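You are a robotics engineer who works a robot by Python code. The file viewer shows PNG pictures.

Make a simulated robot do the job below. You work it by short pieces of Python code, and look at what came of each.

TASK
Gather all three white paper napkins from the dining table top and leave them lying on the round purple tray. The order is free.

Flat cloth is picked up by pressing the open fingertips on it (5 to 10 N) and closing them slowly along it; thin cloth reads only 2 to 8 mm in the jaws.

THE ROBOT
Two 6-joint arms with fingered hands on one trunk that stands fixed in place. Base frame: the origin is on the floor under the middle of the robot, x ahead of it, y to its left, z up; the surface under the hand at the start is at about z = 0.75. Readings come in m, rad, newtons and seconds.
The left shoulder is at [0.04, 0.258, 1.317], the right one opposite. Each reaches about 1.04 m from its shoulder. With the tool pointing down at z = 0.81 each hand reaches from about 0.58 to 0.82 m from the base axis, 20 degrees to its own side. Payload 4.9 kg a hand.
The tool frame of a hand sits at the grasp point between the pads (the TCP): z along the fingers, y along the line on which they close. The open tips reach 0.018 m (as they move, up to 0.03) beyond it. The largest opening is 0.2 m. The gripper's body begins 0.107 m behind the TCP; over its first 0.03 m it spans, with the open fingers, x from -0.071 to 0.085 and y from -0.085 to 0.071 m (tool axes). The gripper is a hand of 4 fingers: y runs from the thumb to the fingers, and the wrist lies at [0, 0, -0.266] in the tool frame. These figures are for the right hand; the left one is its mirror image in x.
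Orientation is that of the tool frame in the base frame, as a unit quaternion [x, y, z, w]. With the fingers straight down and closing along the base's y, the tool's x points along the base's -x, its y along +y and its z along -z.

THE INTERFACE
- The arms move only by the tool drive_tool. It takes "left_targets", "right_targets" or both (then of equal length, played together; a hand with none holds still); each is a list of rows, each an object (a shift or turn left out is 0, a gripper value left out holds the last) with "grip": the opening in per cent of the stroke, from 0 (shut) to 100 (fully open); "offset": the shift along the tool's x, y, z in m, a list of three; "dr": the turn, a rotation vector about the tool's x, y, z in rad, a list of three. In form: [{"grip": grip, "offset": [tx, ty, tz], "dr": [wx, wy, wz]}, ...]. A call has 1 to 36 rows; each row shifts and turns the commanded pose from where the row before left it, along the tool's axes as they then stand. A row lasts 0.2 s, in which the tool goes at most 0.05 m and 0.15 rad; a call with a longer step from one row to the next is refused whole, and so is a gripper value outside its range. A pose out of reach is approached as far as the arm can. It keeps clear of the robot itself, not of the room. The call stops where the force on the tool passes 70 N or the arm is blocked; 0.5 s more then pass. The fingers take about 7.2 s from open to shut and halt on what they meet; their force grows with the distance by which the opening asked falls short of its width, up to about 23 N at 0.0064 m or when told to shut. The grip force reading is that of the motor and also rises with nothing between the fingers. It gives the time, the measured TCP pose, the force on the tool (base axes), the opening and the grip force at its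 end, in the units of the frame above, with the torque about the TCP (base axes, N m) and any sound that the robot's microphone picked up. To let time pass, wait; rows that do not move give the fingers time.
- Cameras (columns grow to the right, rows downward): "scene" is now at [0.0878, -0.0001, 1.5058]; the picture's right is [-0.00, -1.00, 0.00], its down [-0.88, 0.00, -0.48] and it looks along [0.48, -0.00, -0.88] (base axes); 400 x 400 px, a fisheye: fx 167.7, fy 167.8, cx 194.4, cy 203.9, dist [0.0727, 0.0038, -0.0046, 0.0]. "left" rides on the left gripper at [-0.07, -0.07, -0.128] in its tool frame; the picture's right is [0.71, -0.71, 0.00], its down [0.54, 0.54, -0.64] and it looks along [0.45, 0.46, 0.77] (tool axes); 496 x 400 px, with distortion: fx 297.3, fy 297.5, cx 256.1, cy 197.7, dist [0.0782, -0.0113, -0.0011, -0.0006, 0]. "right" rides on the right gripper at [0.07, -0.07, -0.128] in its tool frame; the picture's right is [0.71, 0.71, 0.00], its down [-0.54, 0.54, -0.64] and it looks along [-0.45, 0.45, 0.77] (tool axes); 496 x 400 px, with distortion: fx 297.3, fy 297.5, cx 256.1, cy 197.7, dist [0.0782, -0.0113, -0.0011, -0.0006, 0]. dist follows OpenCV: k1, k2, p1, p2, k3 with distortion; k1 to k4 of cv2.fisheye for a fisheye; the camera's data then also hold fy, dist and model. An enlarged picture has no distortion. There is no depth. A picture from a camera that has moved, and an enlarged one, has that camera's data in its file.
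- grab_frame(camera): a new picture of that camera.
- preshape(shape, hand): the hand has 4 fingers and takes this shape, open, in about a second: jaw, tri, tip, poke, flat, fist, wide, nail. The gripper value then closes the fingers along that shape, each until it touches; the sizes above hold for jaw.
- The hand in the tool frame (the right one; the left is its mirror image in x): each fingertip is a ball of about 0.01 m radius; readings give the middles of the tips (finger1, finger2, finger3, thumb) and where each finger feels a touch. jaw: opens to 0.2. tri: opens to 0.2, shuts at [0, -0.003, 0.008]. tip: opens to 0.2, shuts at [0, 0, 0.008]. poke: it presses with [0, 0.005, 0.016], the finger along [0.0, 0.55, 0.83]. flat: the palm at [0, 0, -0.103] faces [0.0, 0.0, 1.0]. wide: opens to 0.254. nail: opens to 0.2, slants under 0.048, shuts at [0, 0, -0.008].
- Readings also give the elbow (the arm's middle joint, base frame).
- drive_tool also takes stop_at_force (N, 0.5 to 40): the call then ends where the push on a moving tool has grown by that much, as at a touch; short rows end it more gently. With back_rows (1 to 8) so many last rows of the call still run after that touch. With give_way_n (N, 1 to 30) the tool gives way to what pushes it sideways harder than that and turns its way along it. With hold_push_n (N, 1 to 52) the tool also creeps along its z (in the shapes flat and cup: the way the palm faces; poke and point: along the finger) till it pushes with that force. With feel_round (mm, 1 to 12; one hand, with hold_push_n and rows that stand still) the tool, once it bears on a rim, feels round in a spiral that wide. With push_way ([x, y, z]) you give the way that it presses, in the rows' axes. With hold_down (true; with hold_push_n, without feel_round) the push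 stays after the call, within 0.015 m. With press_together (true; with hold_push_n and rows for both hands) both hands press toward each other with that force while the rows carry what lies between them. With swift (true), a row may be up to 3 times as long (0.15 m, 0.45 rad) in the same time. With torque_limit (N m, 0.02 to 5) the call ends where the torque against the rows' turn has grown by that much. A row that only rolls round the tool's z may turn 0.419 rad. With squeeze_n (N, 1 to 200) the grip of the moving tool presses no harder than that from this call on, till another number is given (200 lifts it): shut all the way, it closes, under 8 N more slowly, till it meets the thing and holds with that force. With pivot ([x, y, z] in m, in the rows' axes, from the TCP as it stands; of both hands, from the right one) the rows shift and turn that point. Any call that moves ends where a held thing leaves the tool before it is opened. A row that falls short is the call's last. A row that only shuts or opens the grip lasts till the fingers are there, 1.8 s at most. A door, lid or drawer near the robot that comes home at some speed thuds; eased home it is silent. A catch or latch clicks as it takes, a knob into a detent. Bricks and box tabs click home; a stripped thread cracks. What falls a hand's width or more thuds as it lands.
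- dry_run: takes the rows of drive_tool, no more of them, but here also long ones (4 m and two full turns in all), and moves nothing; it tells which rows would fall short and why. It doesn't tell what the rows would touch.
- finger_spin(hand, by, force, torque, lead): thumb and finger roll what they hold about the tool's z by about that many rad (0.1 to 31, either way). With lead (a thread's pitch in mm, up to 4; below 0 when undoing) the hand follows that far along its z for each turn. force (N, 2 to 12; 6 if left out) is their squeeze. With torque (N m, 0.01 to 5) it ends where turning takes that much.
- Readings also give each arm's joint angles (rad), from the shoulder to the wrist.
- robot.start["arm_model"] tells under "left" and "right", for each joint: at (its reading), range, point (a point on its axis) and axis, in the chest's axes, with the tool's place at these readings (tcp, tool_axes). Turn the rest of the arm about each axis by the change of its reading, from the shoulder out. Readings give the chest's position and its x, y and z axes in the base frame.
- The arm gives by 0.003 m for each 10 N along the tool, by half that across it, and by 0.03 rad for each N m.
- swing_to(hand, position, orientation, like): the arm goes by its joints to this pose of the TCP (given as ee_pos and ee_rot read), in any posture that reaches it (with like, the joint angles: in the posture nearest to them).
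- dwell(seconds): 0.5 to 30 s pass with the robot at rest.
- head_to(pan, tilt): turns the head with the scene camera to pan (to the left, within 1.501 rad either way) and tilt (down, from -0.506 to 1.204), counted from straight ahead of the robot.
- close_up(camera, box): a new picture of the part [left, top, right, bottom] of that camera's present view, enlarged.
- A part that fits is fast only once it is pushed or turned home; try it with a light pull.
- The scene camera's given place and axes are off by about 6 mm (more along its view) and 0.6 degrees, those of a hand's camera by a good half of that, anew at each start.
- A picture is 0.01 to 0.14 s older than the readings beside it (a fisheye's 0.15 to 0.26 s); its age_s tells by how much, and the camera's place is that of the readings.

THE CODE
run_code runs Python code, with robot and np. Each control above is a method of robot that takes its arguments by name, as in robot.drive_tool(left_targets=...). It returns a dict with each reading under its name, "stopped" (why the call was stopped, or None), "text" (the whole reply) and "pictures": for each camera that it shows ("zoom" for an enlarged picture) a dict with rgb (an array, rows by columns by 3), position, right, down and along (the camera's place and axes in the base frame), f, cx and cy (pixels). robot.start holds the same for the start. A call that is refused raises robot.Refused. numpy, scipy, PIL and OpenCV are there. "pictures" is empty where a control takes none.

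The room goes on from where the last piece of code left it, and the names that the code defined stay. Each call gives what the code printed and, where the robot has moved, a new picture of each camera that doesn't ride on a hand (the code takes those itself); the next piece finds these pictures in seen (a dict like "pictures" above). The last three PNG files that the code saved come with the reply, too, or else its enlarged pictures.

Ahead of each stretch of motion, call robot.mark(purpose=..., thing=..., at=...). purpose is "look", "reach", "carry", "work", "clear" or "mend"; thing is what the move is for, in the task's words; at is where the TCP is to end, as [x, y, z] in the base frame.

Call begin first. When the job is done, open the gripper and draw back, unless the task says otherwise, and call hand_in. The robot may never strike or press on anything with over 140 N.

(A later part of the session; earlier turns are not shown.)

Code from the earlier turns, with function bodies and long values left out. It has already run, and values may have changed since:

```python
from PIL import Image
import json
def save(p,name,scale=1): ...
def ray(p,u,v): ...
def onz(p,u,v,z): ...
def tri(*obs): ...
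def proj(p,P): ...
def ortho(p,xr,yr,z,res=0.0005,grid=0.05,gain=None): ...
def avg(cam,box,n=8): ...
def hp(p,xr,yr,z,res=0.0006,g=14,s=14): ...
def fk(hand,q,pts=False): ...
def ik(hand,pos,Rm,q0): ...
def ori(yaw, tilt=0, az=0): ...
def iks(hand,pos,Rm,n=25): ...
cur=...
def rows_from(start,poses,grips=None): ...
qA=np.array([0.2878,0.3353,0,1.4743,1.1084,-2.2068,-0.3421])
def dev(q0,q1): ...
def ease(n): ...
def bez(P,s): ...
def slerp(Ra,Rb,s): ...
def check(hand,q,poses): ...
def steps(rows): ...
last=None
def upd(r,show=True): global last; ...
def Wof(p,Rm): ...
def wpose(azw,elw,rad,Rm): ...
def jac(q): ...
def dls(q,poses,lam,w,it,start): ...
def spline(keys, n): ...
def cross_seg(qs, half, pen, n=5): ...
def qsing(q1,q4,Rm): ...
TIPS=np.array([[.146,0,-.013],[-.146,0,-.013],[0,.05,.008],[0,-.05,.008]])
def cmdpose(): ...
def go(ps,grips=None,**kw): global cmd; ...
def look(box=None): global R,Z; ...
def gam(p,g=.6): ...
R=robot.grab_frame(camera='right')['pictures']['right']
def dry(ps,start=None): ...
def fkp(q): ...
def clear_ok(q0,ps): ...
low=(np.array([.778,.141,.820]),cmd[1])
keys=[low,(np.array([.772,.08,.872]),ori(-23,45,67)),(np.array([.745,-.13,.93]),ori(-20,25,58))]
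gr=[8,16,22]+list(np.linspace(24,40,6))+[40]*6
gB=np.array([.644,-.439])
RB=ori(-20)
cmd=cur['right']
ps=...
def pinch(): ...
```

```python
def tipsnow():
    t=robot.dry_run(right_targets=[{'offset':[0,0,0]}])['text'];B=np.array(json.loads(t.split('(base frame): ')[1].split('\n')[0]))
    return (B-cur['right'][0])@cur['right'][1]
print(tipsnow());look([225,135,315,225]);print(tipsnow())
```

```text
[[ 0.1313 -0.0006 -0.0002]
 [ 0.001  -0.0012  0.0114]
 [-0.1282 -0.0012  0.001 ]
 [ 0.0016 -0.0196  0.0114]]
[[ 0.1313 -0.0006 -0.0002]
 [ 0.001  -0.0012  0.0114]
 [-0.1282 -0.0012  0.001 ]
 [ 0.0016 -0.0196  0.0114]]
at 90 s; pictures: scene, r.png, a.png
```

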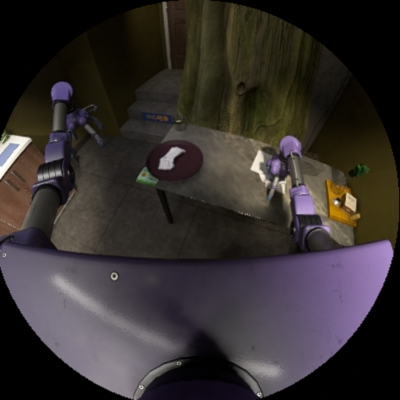

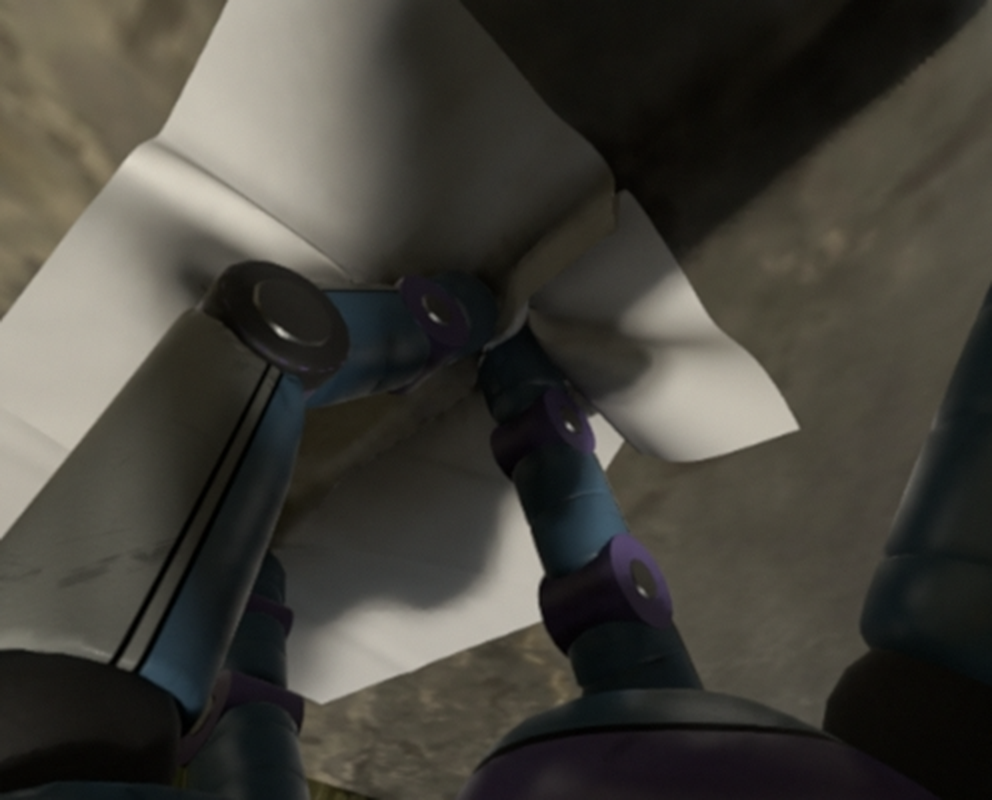

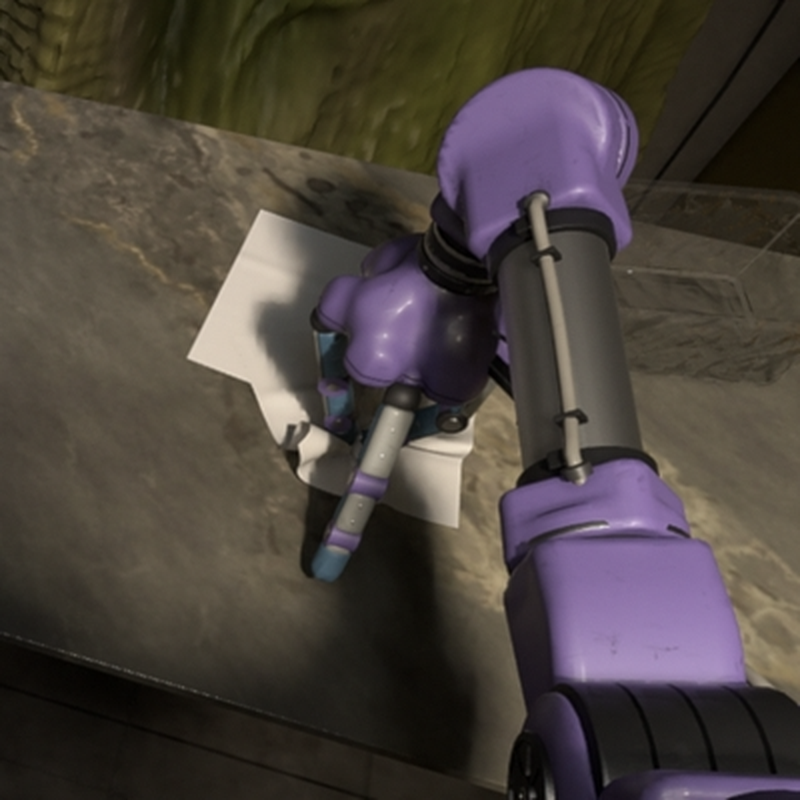

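```python
save(gam(avg('right',[180,110,340,240],3),.5),'b.png',2)
```

```text
at 90 s; pictures: b.png
```

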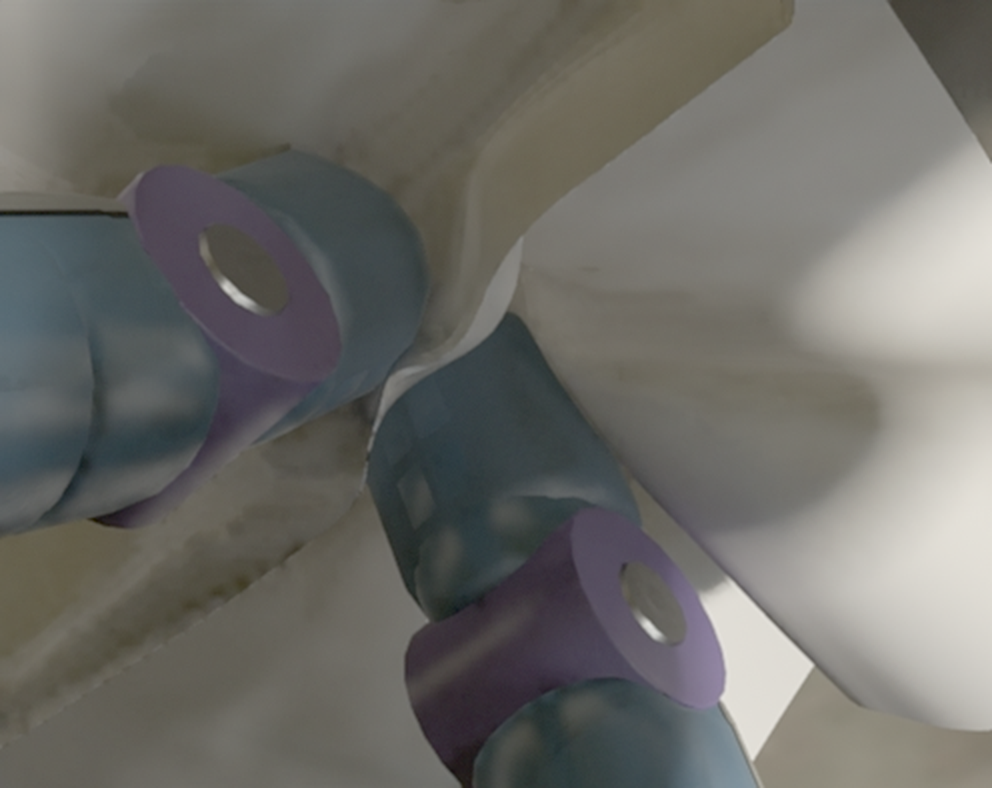

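```python
cmd=cur['right']
robot.mark(purpose='carry',thing='second white paper napkin to the round purple tray',at=[.765,.11,.825])
endp=(np.array([.775,-.07,.985]),ori(-25,25,55))
ps=[(bez([cmd[0],cmd[0]+[0,0,.05],[.65,-.45,1.0],[.73,-.28,.99],endp[0]],s),slerp(cmd[1],endp[1],s**1.4)) for s in ease(20)]
if clear_ok(last['right_joint angles'],ps):
    go(ps);look([160,100,270,210])
```

```text
margin 0.146 ikerr 0.0 q4min 1.11 every row is in reach
n 20 max 0.039736348259330936 0.03329462598491977
stopped: None
time_s: 94.2
right_ee_pos: [0.7733, -0.0706, 0.9831]
right_ee_rot: [0.21, 0.953, 0.201, 0.083]
right_ft_force: [-0.5, -0.5, 0.8]
right_moment: [0.04, 0.0, -0.02]
right_gripper_width: 0.0012
right_gripper_force: 23.0
right_shape: tip
right_fingertips: [[0.1161, 0.0003, 0.0058], [0.0, -0.0005, 0.0089], [-0.1148, -0.0004, 0.0064], [-0.0004, -0.0181, 0.0086]]
right_joint angles: [0.831, -0.169, 0.0, 1.152, 0.927, -2.091, -0.26]
right_elbow: [0.3339, -0.1937, 1.0917]
right joints allow a turn about the tool's z of: [3.142, -2.618]
at 95 s; pictures: scene, r.png, a.png
```

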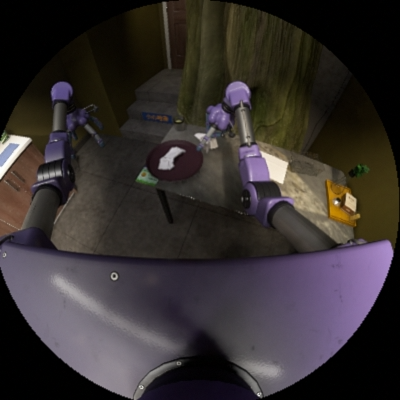

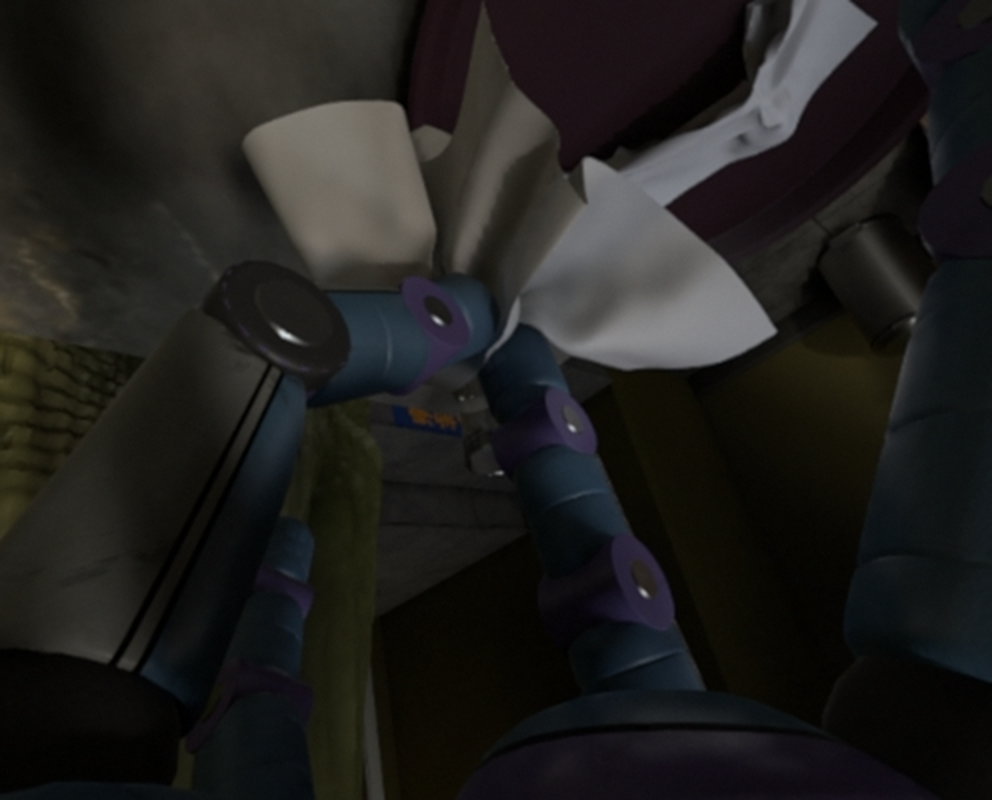

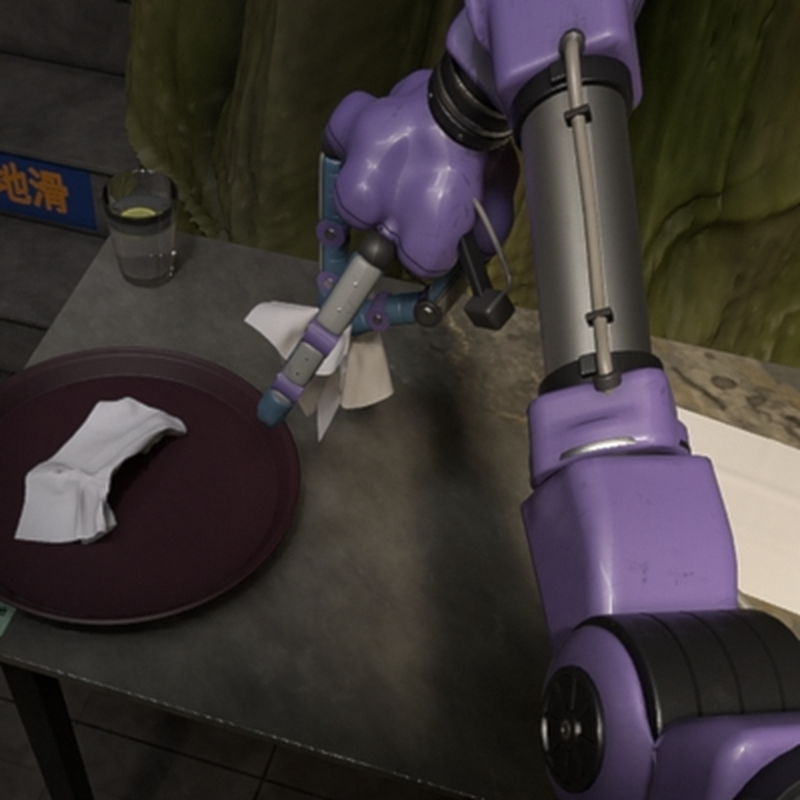

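```python
cmd=cur['right']
keys=[cmd,(np.array([.803,.03,.985]),ori(-27,35,60)),(np.array([.812,.08,.95]),ori(-26,41,63)),(np.array([.795,.096,.885]),ori(-24,43,65)),(np.array([.770,.108,.826]),ori(-23,44,67))]
ps=spline(keys,17)
robot.mark(purpose='carry',thing='second white paper napkin onto the round purple tray',at=keys[-1][0].tolist())
if clear_ok(last['right_joint angles'],ps):
    go(ps);look([130,115,220,205])
```

```text
margin 0.022 ikerr 0.0 q4min 0.67 every row is in reach
n 17 max 0.02396995757596078 0.041047031280357846
stopped: None
time_s: 99.3
right_ee_pos: [0.7696, 0.1074, 0.8252]
right_ee_rot: [0.185, 0.908, 0.368, 0.076]
right_ft_force: [-0.2, -0.7, -0.2]
right_moment: [-0.01, 0.01, 0.0]
right_gripper_width: 0.0012
right_gripper_force: 22.8
right_shape: tip
right_fingertips: [[0.1161, 0.0003, 0.0058], [0.0, -0.0005, 0.0089], [-0.1148, -0.0004, 0.0064], [-0.0004, -0.0181, 0.0086]]
right_joint angles: [0.777, -0.281, 0.0, 0.682, 0.848, -1.274, -0.806]
right_elbow: [0.3161, -0.1517, 1.0842]
right joints allow a turn about the tool's z of: [3.665, -2.094]
at 100 s; pictures: scene, r.png, a.png
```

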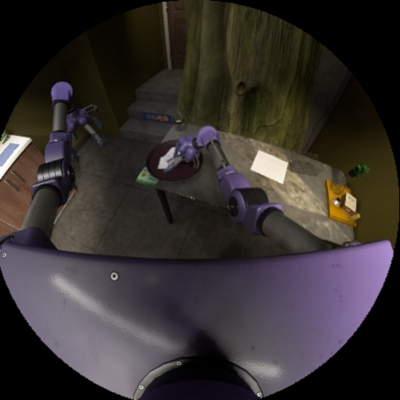

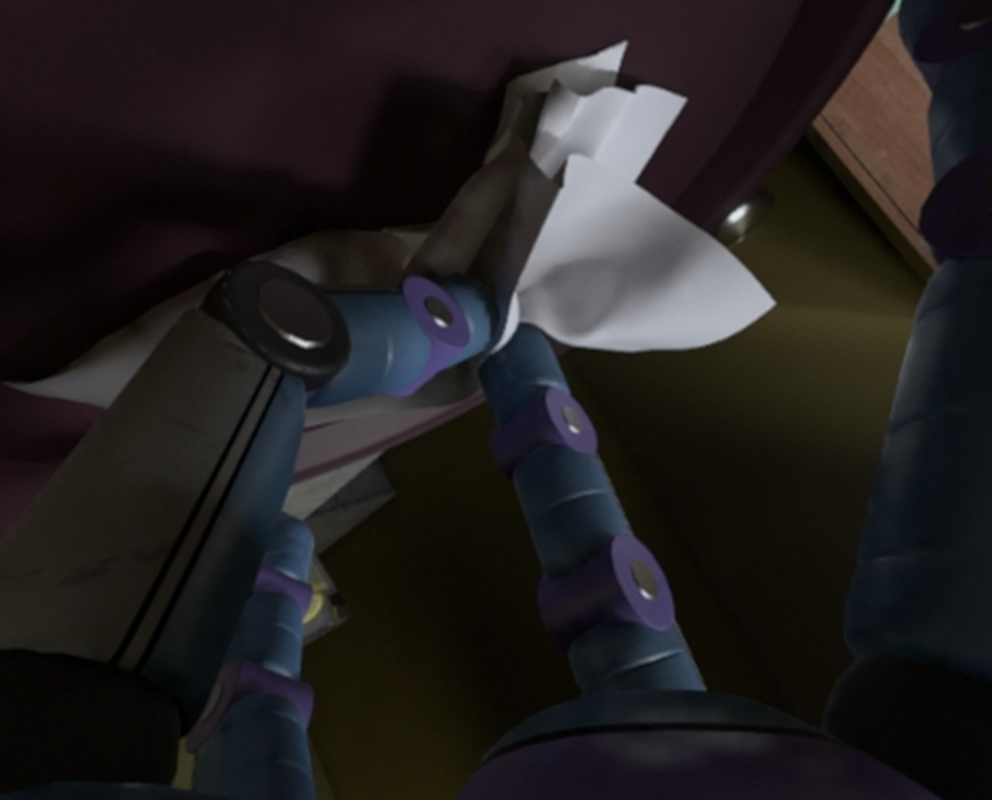

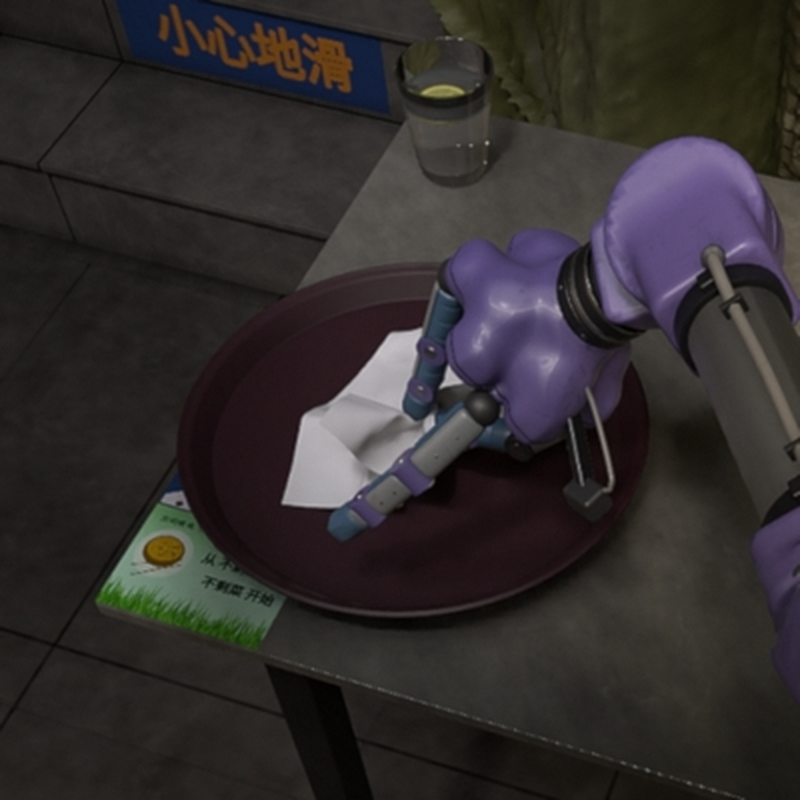

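```python
print(onz(R,2,191,.758))
zB=robot.close_up(camera='scene',box=[232,130,304,202])['pictures']['zoom']
Image.fromarray(ortho(zB,(0.55,1.0),(-0.7,-0.25),0.756,res=0.0006)).save('b.png')
gC=np.array([.733,-.448]);RC=ori(-27,2,-27)
print(ik('right',np.array([*gC,.768]),RC,qA))
low=(np.array([.770,.104,.820]),cmd[1])
keys=[low,(np.array([.765,.04,.874]),ori(-23,41,67)),(np.array([.745,-.17,.915]),ori(-24,22,55)),(np.array([.735,-.39,.86]),ori(-26.5,5,10)),(np.array([*gC,.778]),RC)]
ps=[low,low,low]+spline(keys,24)
gr=[8,16,22]+list(np.linspace(24,40,6))+[40]*18
print(clear_ok(last['right_joint angles'],ps+[(np.array([*gC,.762]),RC)]));steps(rows_from(cmd,ps))
for p,Rm in ps[-8:]: print(p,(p+TIPS@Rm.T)[:,2])
```

```text
[0.8407 0.0079 0.758 ]
(array([ 0.918 ,  0.2527,  0.    ,  0.4894,  0.6483, -1.6656, -0.82  ]), np.float64(6.509816913844543e-10))
margin 0.029 ikerr 0.0 q4min 0.45 every row is in reach
True
n 27 max 0.03336650024231617 0.058877075387467045
[ 0.7365 -0.3424  0.8913] [0.892  0.9163 0.8888 0.8779]
[ 0.7357 -0.369   0.8768] [0.8785 0.901  0.8727 0.8651]
[ 0.735  -0.3912  0.8588] [0.8616 0.882  0.8534 0.8483]
[ 0.7344 -0.4087  0.839 ] [0.8431 0.8609 0.8327 0.8294]
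[ 0.7339 -0.4225  0.8198] [0.825  0.8405 0.8128 0.8108]
[ 0.7335 -0.4334  0.8027] [0.809  0.8223 0.7952 0.7941]
[ 0.7332 -0.4418  0.7885] [0.7958 0.8073 0.7808 0.7803]
[ 0.733 -0.448  0.778] [0.7859 0.7961 0.77   0.77  ]
at 100 s; pictures: scene, b.png
```

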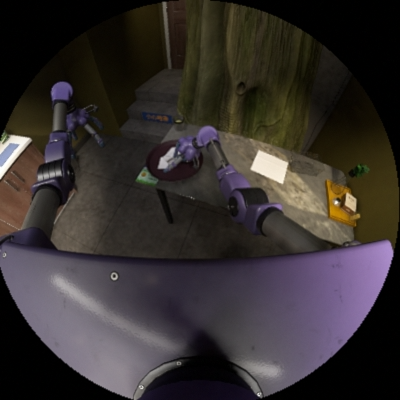

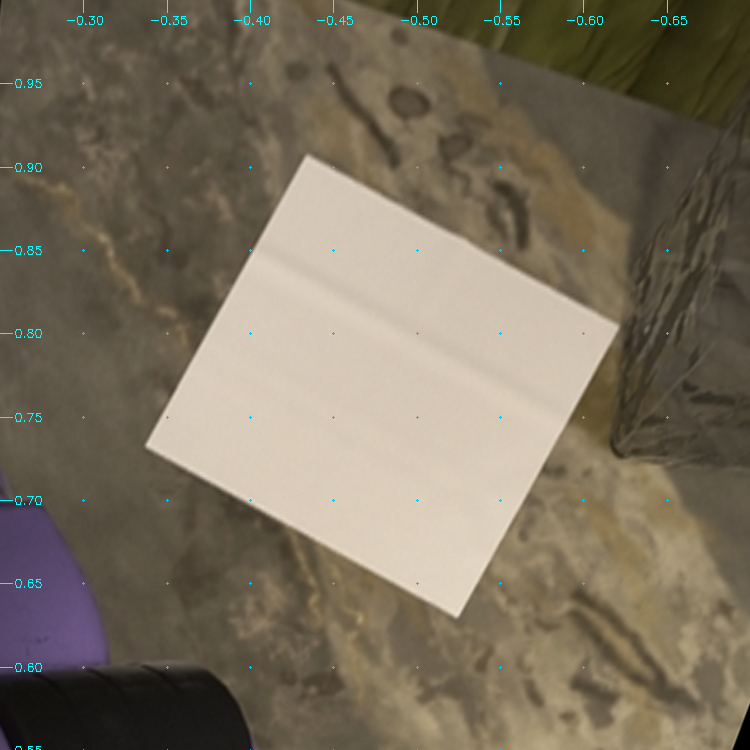

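```python
robot.mark(purpose='clear',thing='let go of the second white paper napkin',at=[.745,-.17,.92])
keys=[low,(np.array([.765,.04,.874]),ori(-23,41,67)),(np.array([.745,-.17,.92]),ori(-24,22,55))]
ps=[low,low,low]+spline(keys,12)
gr=[8,16,22]+list(np.linspace(24,40,6))+[40]*6
if clear_ok(last['right_joint angles'],ps):
    go(ps,gr);look([130,115,220,205])
```

```text
margin 0.029 ikerr 0.0 q4min 0.66 every row is in reach
n 15 max 0.033257297501659296 0.05309873055375406
stopped: None
time_s: 103.9
right_ee_pos: [0.7442, -0.1702, 0.9198]
right_ee_rot: [0.207, 0.96, 0.176, 0.073]
right_ft_force: [0.2, 0.1, -0.3]
right_moment: [0.01, 0.01, -0.01]
right_gripper_width: 0.08
right_gripper_force: 0.0
right_shape: tip
right_fingertips: [[0.1457, -0.0005, -0.0127], [-0.0001, 0.0493, 0.0077], [-0.146, -0.0002, -0.0133], [-0.0002, -0.0503, 0.0081]]
right_joint angles: [0.7, -0.01, 0.0, 1.241, 1.033, -2.114, -0.337]
right_elbow: [0.3087, -0.254, 1.0529]
right joints allow a turn about the tool's z of: [3.316, -2.618]
at 104 s; pictures: scene, r.png, a.png
```

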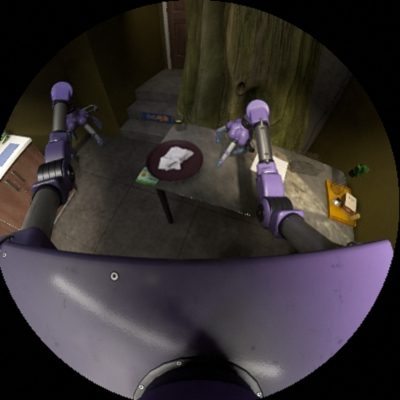

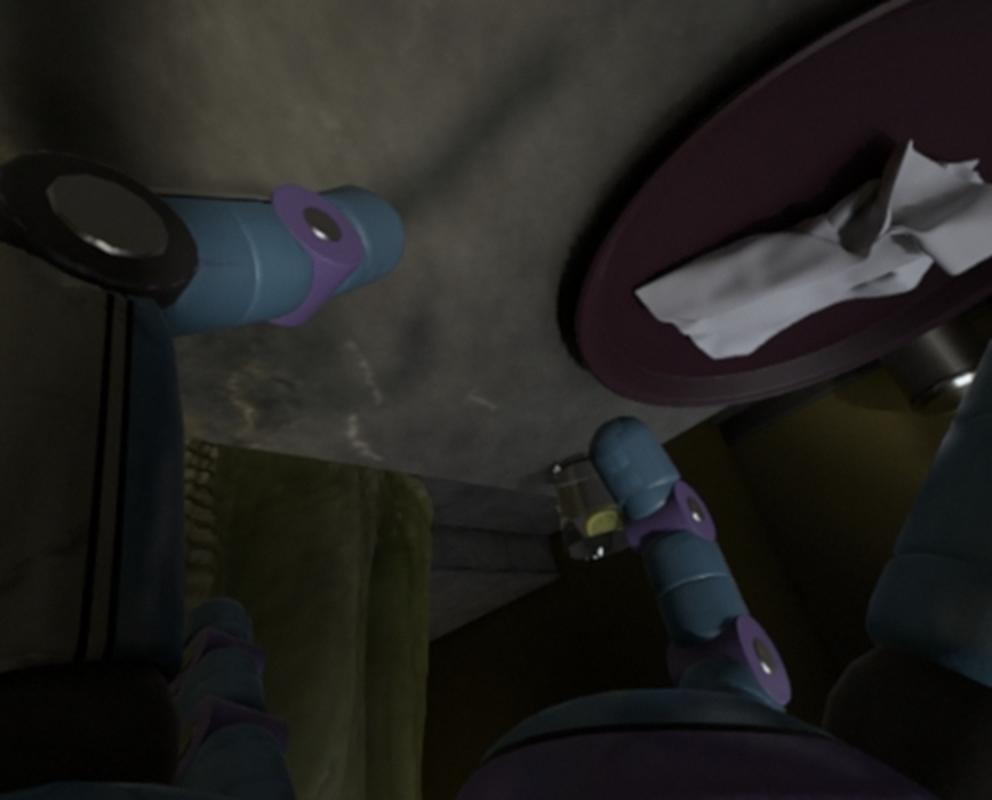

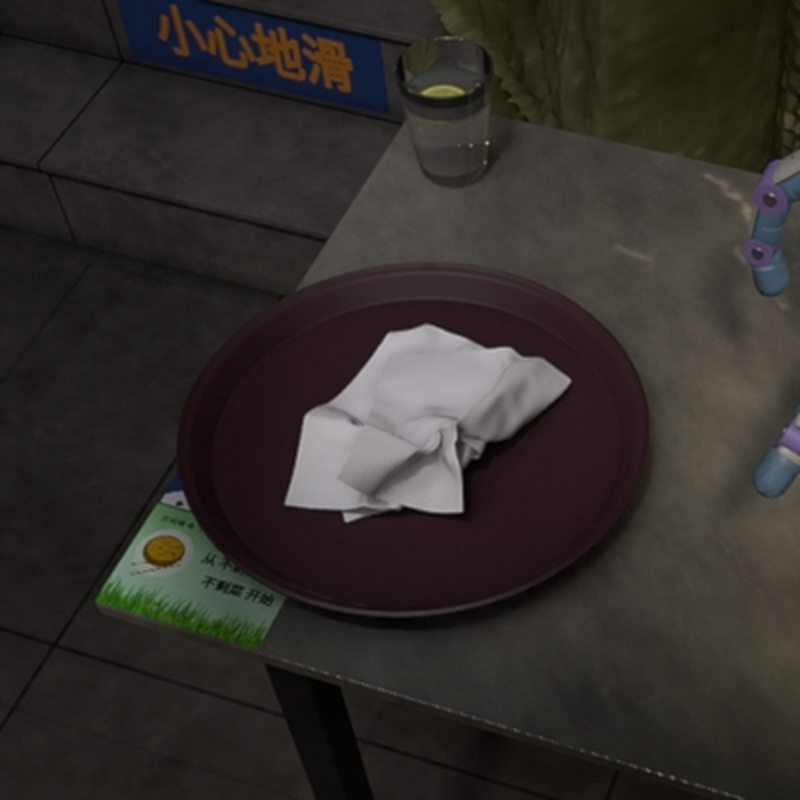

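```python
gC=np.array([.737,-.456]);RC=ori(-27,2,-27)
robot.mark(purpose='reach',thing='third white paper napkin',at=[gC[0],gC[1],.769])
cmd=cur['right']
ps=[(bez([cmd[0],[.74,-.33,.91],[gC[0],gC[1],.87],[gC[0],gC[1],.775]],s),slerp(cmd[1],RC,1-(1-s)**1.4)) for s in ease(16)]
if clear_ok(last['right_joint angles'],ps+[(np.array([*gC,.762]),RC)]):
    go(ps);print(cur['right'][1])
    if last['stopped'] is None and np.linalg.norm(cur['right'][0]-ps[-1][0])<.005 and abs(cur['right'][1][2,1])<.015:
        robot.mark(purpose='work',thing='pinch up the third white paper napkin',at=[gC[0],gC[1],.769])
        pinch()
    look([225,125,315,215]);print(tipsnow())
```

```text
margin 0.288 ikerr 0.0 q4min 0.32 every row is in reach
n 16 max 0.031049128706863643 0.03567084919217409
stopped: None
time_s: 107.6
right_ee_pos: [0.7374, -0.4559, 0.776]
right_ee_rot: [0.232, 0.973, -0.004, 0.018]
right_ft_force: [-0.5, -0.3, -0.4]
right_moment: [0.01, -0.01, 0.0]
right_gripper_width: 0.08
right_gripper_force: 0.0
right_shape: tip
right_fingertips: [[0.1457, -0.0005, -0.0127], [-0.0001, 0.0493, 0.0077], [-0.146, -0.0002, -0.0133], [-0.0002, -0.0503, 0.0081]]
right_joint angles: [0.953, 0.262, 0.0, 0.443, 0.637, -1.648, -0.845]
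right_elbow: [0.3525, -0.3543, 1.1336]
right joints allow a turn about the tool's z of: [3.84, -2.094]
[[-0.8918  0.4512  0.0331]
 [ 0.4509  0.8924 -0.0161]
 [-0.0369  0.0006 -0.9993]]
stopped: None
time_s: 113.6
right_ee_pos: [0.7396, -0.457, 0.7719]
right_ee_rot: [0.233, 0.972, -0.004, 0.023]
right_ft_force: [0.8, -2.2, 6.0]
right_mean force: [-0.75, -0.71, 6.56]
right_moment: [0.05, -0.03, 0.0]
right_gripper_width: 0.0002
right_gripper_force: 22.7
right_shape: tip
right_fingertips: [[0.1196, -0.0006, 0.0041], [-0.0001, 0.0134, 0.0103], [-0.1193, 0.0002, 0.0053], [-0.0004, -0.0038, 0.0101]]
right_touch: [-, [0.0058, 0.0125, 0.0205], -, -]
right_joint angles: [0.981, 0.26, 0.0, 0.38, 0.613, -1.597, -0.873]
right_elbow: [0.357, -0.3517, 1.1415]
right joints allow a turn about the tool's z of: [3.84, -2.094]
[[ 0.1169  0.0002  0.0095]
 [ 0.0018  0.014   0.0149]
 [-0.1144  0.      0.0122]
 [ 0.0017 -0.0039  0.0148]]
at 115 s; pictures: scene, r.png, a.png
```

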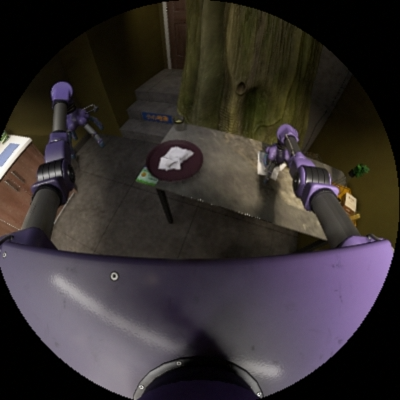

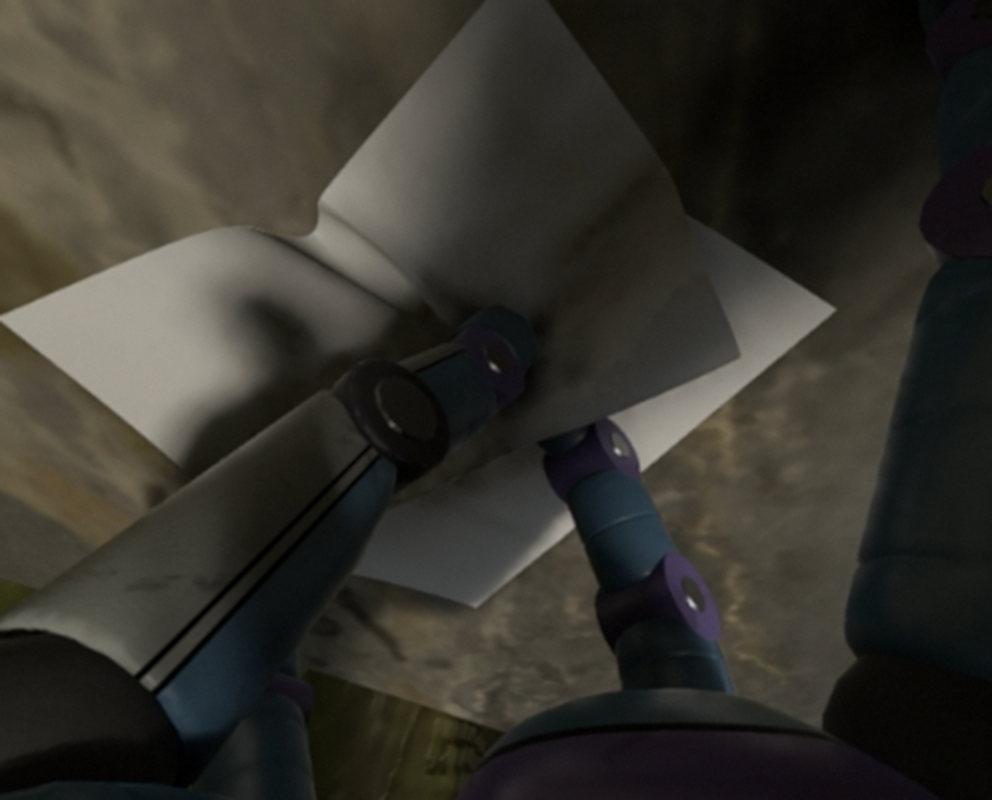

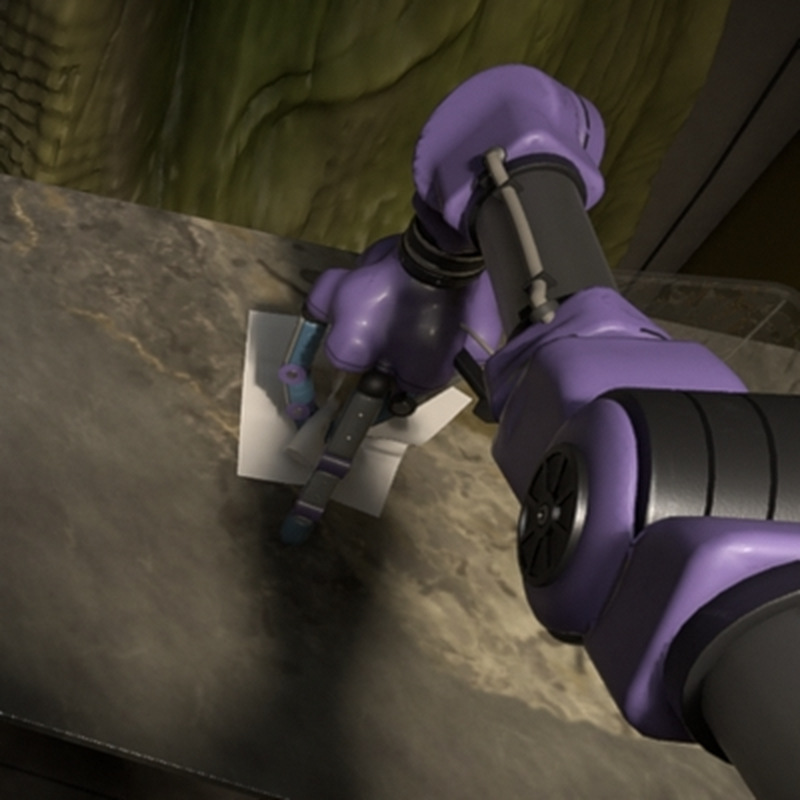

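```python
cmd=(cur['right'][0]-[0.001,0,.004],cur['right'][1])
robot.mark(purpose='carry',thing='third white paper napkin to the round purple tray',at=[.745,.09,.825])
endp=(np.array([.765,-.08,.985]),ori(-25,25,55))
ps=[(bez([cmd[0],cmd[0]+[0,0,.05],[.73,-.46,1.0],[.75,-.28,.99],endp[0]],s),slerp(cmd[1],endp[1],s**1.4)) for s in ease(20)]
if clear_ok(last['right_joint angles'],ps):
    go(ps);look([160,100,270,210])
    zT=robot.close_up(camera='scene',box=[135,125,215,205])['pictures']['zoom']
    Image.fromarray(ortho(zT,(0.58,1.02),(-0.1,0.34),0.762,res=0.0006,gain=(0,200))).save('b.png')
```

```text
margin 0.151 ikerr 0.0 q4min 0.45 every row is in reach
n 20 max 0.03799726562208369 0.032241307454921486
stopped: None
time_s: 119.7
right_ee_pos: [0.7659, -0.0784, 0.9824]
right_ee_rot: [0.214, 0.953, 0.198, 0.077]
right_ft_force: [0.8, -0.1, 0.2]
right_moment: [-0.03, -0.01, 0.0]
right_gripper_width: 0.0002
right_gripper_force: 22.9
right_shape: tip
right_fingertips: [[0.1145, -0.0006, 0.0066], [0.0003, 0.0153, 0.0093], [-0.1167, 0.0001, 0.0076], [-0.0001, -0.0032, 0.0094]]
right_joint angles: [0.817, -0.159, 0.0, 1.182, 0.956, -2.133, -0.229]
right_elbow: [0.33, -0.1991, 1.0876]
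right joints allow a turn about the tool's z of: [3.142, -2.618]
at 121 s; pictures: scene, r.png, a.png, b.png
```

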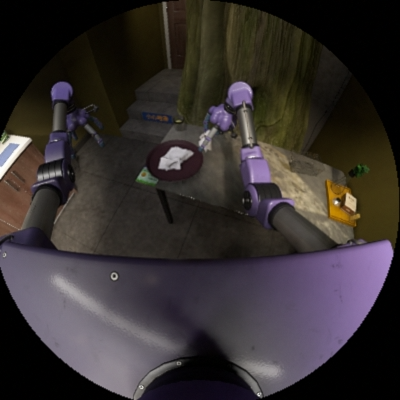

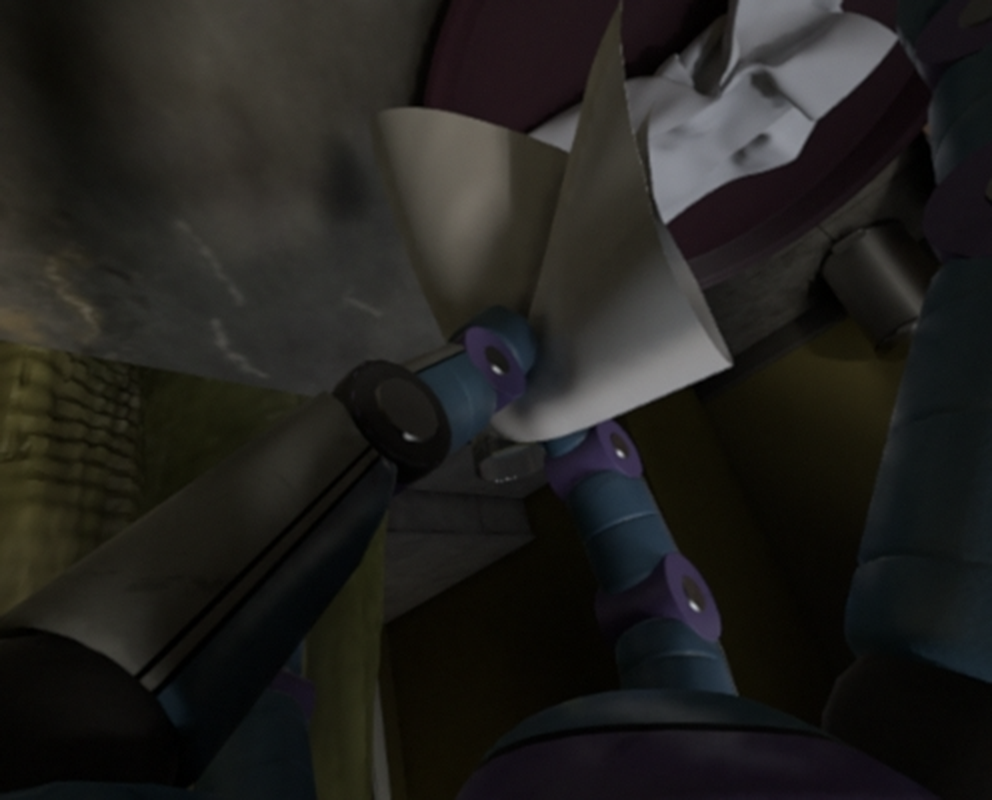

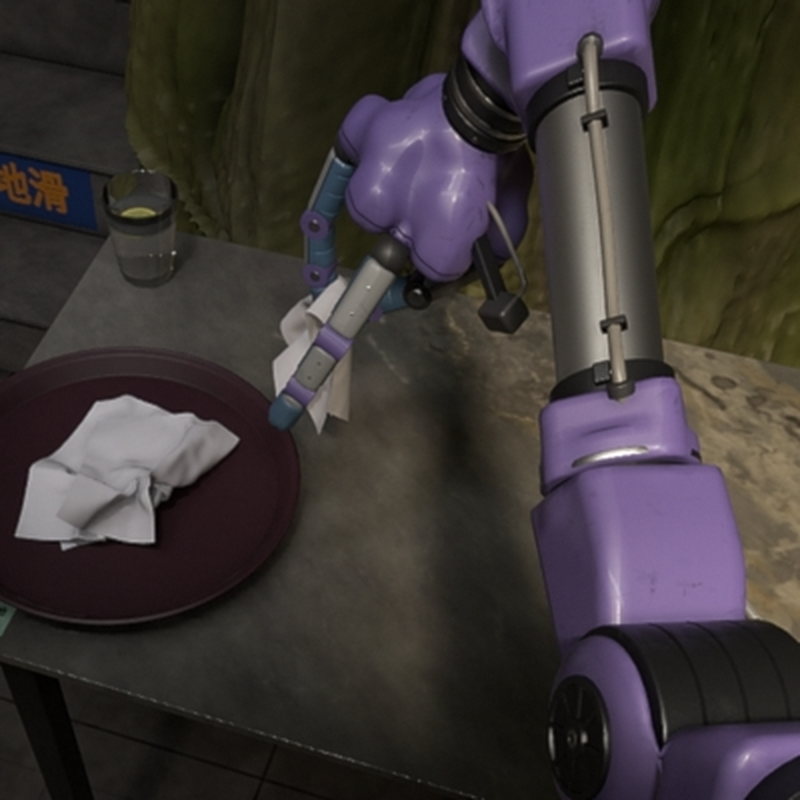

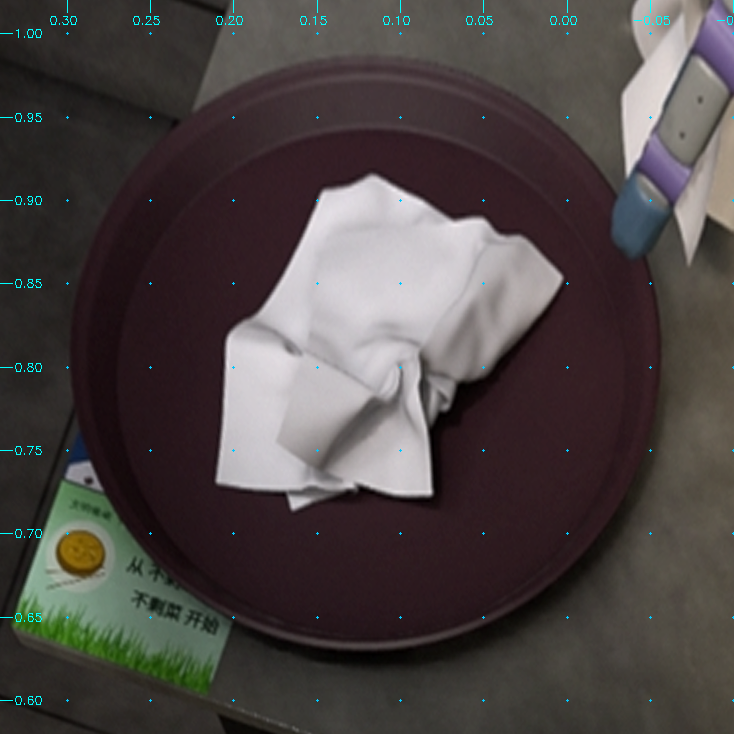

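```python
cmd=cur['right']
keys=[cmd,(np.array([.778,.012,.985]),ori(-25,33,63)),(np.array([.782,.058,.95]),ori(-24,38,67)),(np.array([.768,.074,.885]),ori(-22,39,69)),(np.array([.745,.087,.826]),ori(-21,40,70))]
ps=spline(keys,17)
robot.mark(purpose='carry',thing='third white paper napkin onto the round purple tray',at=keys[-1][0].tolist())
if clear_ok(last['right_joint angles'],ps):
    go(ps);look([130,115,220,205])
```

```text
margin -0.0 ikerr 0.0 q4min 0.83 every row is in reach
n 17 max 0.022667362563012675 0.03684251090543084
stopped: None
time_s: 124.4
right_ee_pos: [0.7448, 0.0856, 0.8288]
right_ee_rot: [0.169, 0.924, 0.339, 0.058]
right_ft_force: [-0.2, -0.8, -0.3]
right_moment: [-0.03, -0.05, -0.03]
right_gripper_width: 0.0002
right_gripper_force: 23.2
right_shape: tip
right_fingertips: [[0.1145, -0.0006, 0.0066], [0.0003, 0.0153, 0.0093], [-0.1167, 0.0001, 0.0076], [-0.0001, -0.0032, 0.0094]]
right_joint angles: [0.705, -0.279, 0.0, 0.843, 0.841, -1.463, -0.717]
right_elbow: [0.2974, -0.157, 1.0668]
right joints allow a turn about the tool's z of: [3.665, -2.269]
at 125 s; pictures: scene, r.png, a.png
```

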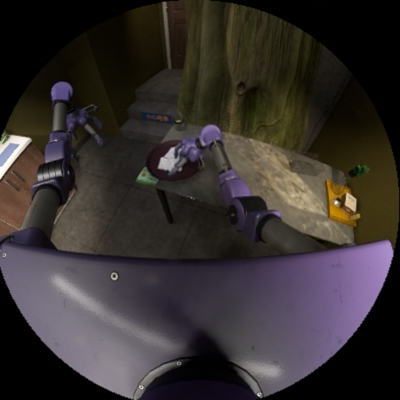

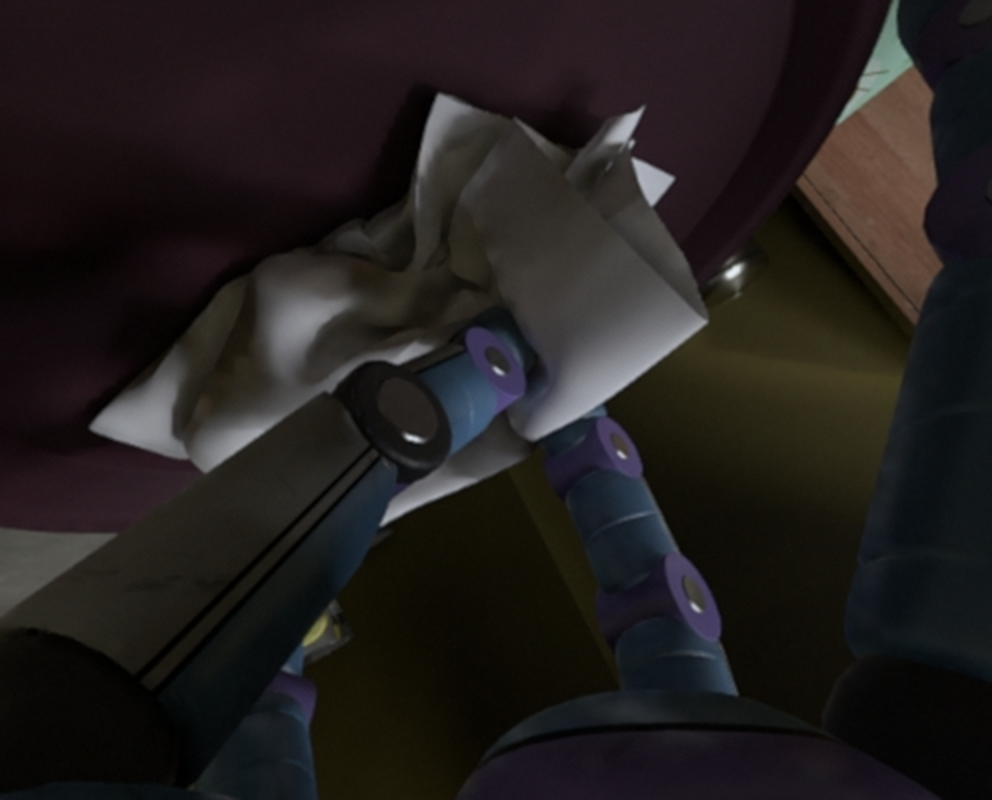

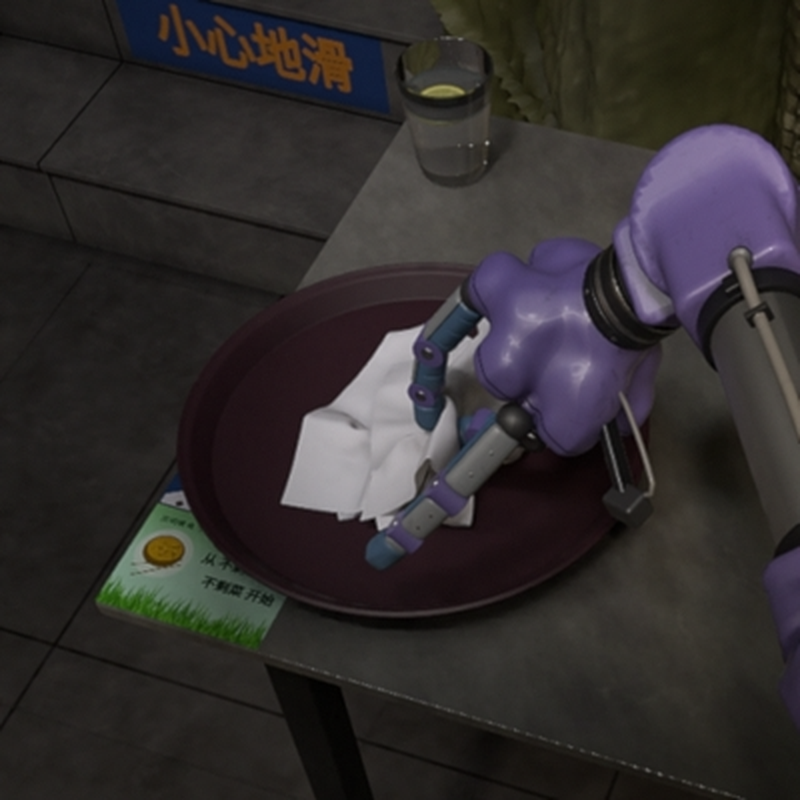

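```python
robot.mark(purpose='clear',thing='let go of the third white paper napkin',at=[.73,-.21,.96])
low=(np.array([.745,.080,.820]),cmd[1])
keys=[low,(np.array([.745,.015,.872]),ori(-22,38,68)),(np.array([.73,-.21,.96]),ori(-22,16,50))]
ps=[low,low,low]+spline(keys,14)
gr=[9,18,26]+list(np.linspace(28,64,14))
if clear_ok(last['right_joint angles'],ps):
    go(ps,gr);look([130,115,220,205])
    zT=robot.close_up(camera='scene',box=[135,125,215,205])['pictures']['zoom']
    Image.fromarray(ortho(zT,(0.55,1.05),(-0.15,0.35),0.778,res=0.0007,gain=(0,200))).save('b.png')
```

```text
margin 0.01 ikerr 0.0 q4min 0.83 every row is in reach
n 17 max 0.03107602774753945 0.05285103287086114
stopped: None
time_s: 130.2
right_ee_pos: [0.7309, -0.2122, 0.9641]
right_ee_rot: [0.188, 0.972, 0.124, 0.069]
right_ft_force: [0.0, -0.3, 0.1]
right_moment: [-0.01, 0.02, 0.01]
right_gripper_width: 0.1268
right_gripper_force: 0.0
right_shape: tip
right_fingertips: [[0.1452, -0.0004, -0.0126], [0.0004, 0.0725, 0.0072], [-0.1469, 0.0, -0.0123], [-0.0004, -0.0727, 0.0079]]
right_joint angles: [0.735, 0.023, 0.0, 1.316, 1.131, -2.365, -0.223]
right_elbow: [0.3136, -0.2672, 1.0616]
right joints allow a turn about the tool's z of: [3.142, -2.793]
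at 130 s; pictures: scene, r.png, a.png, b.png
```

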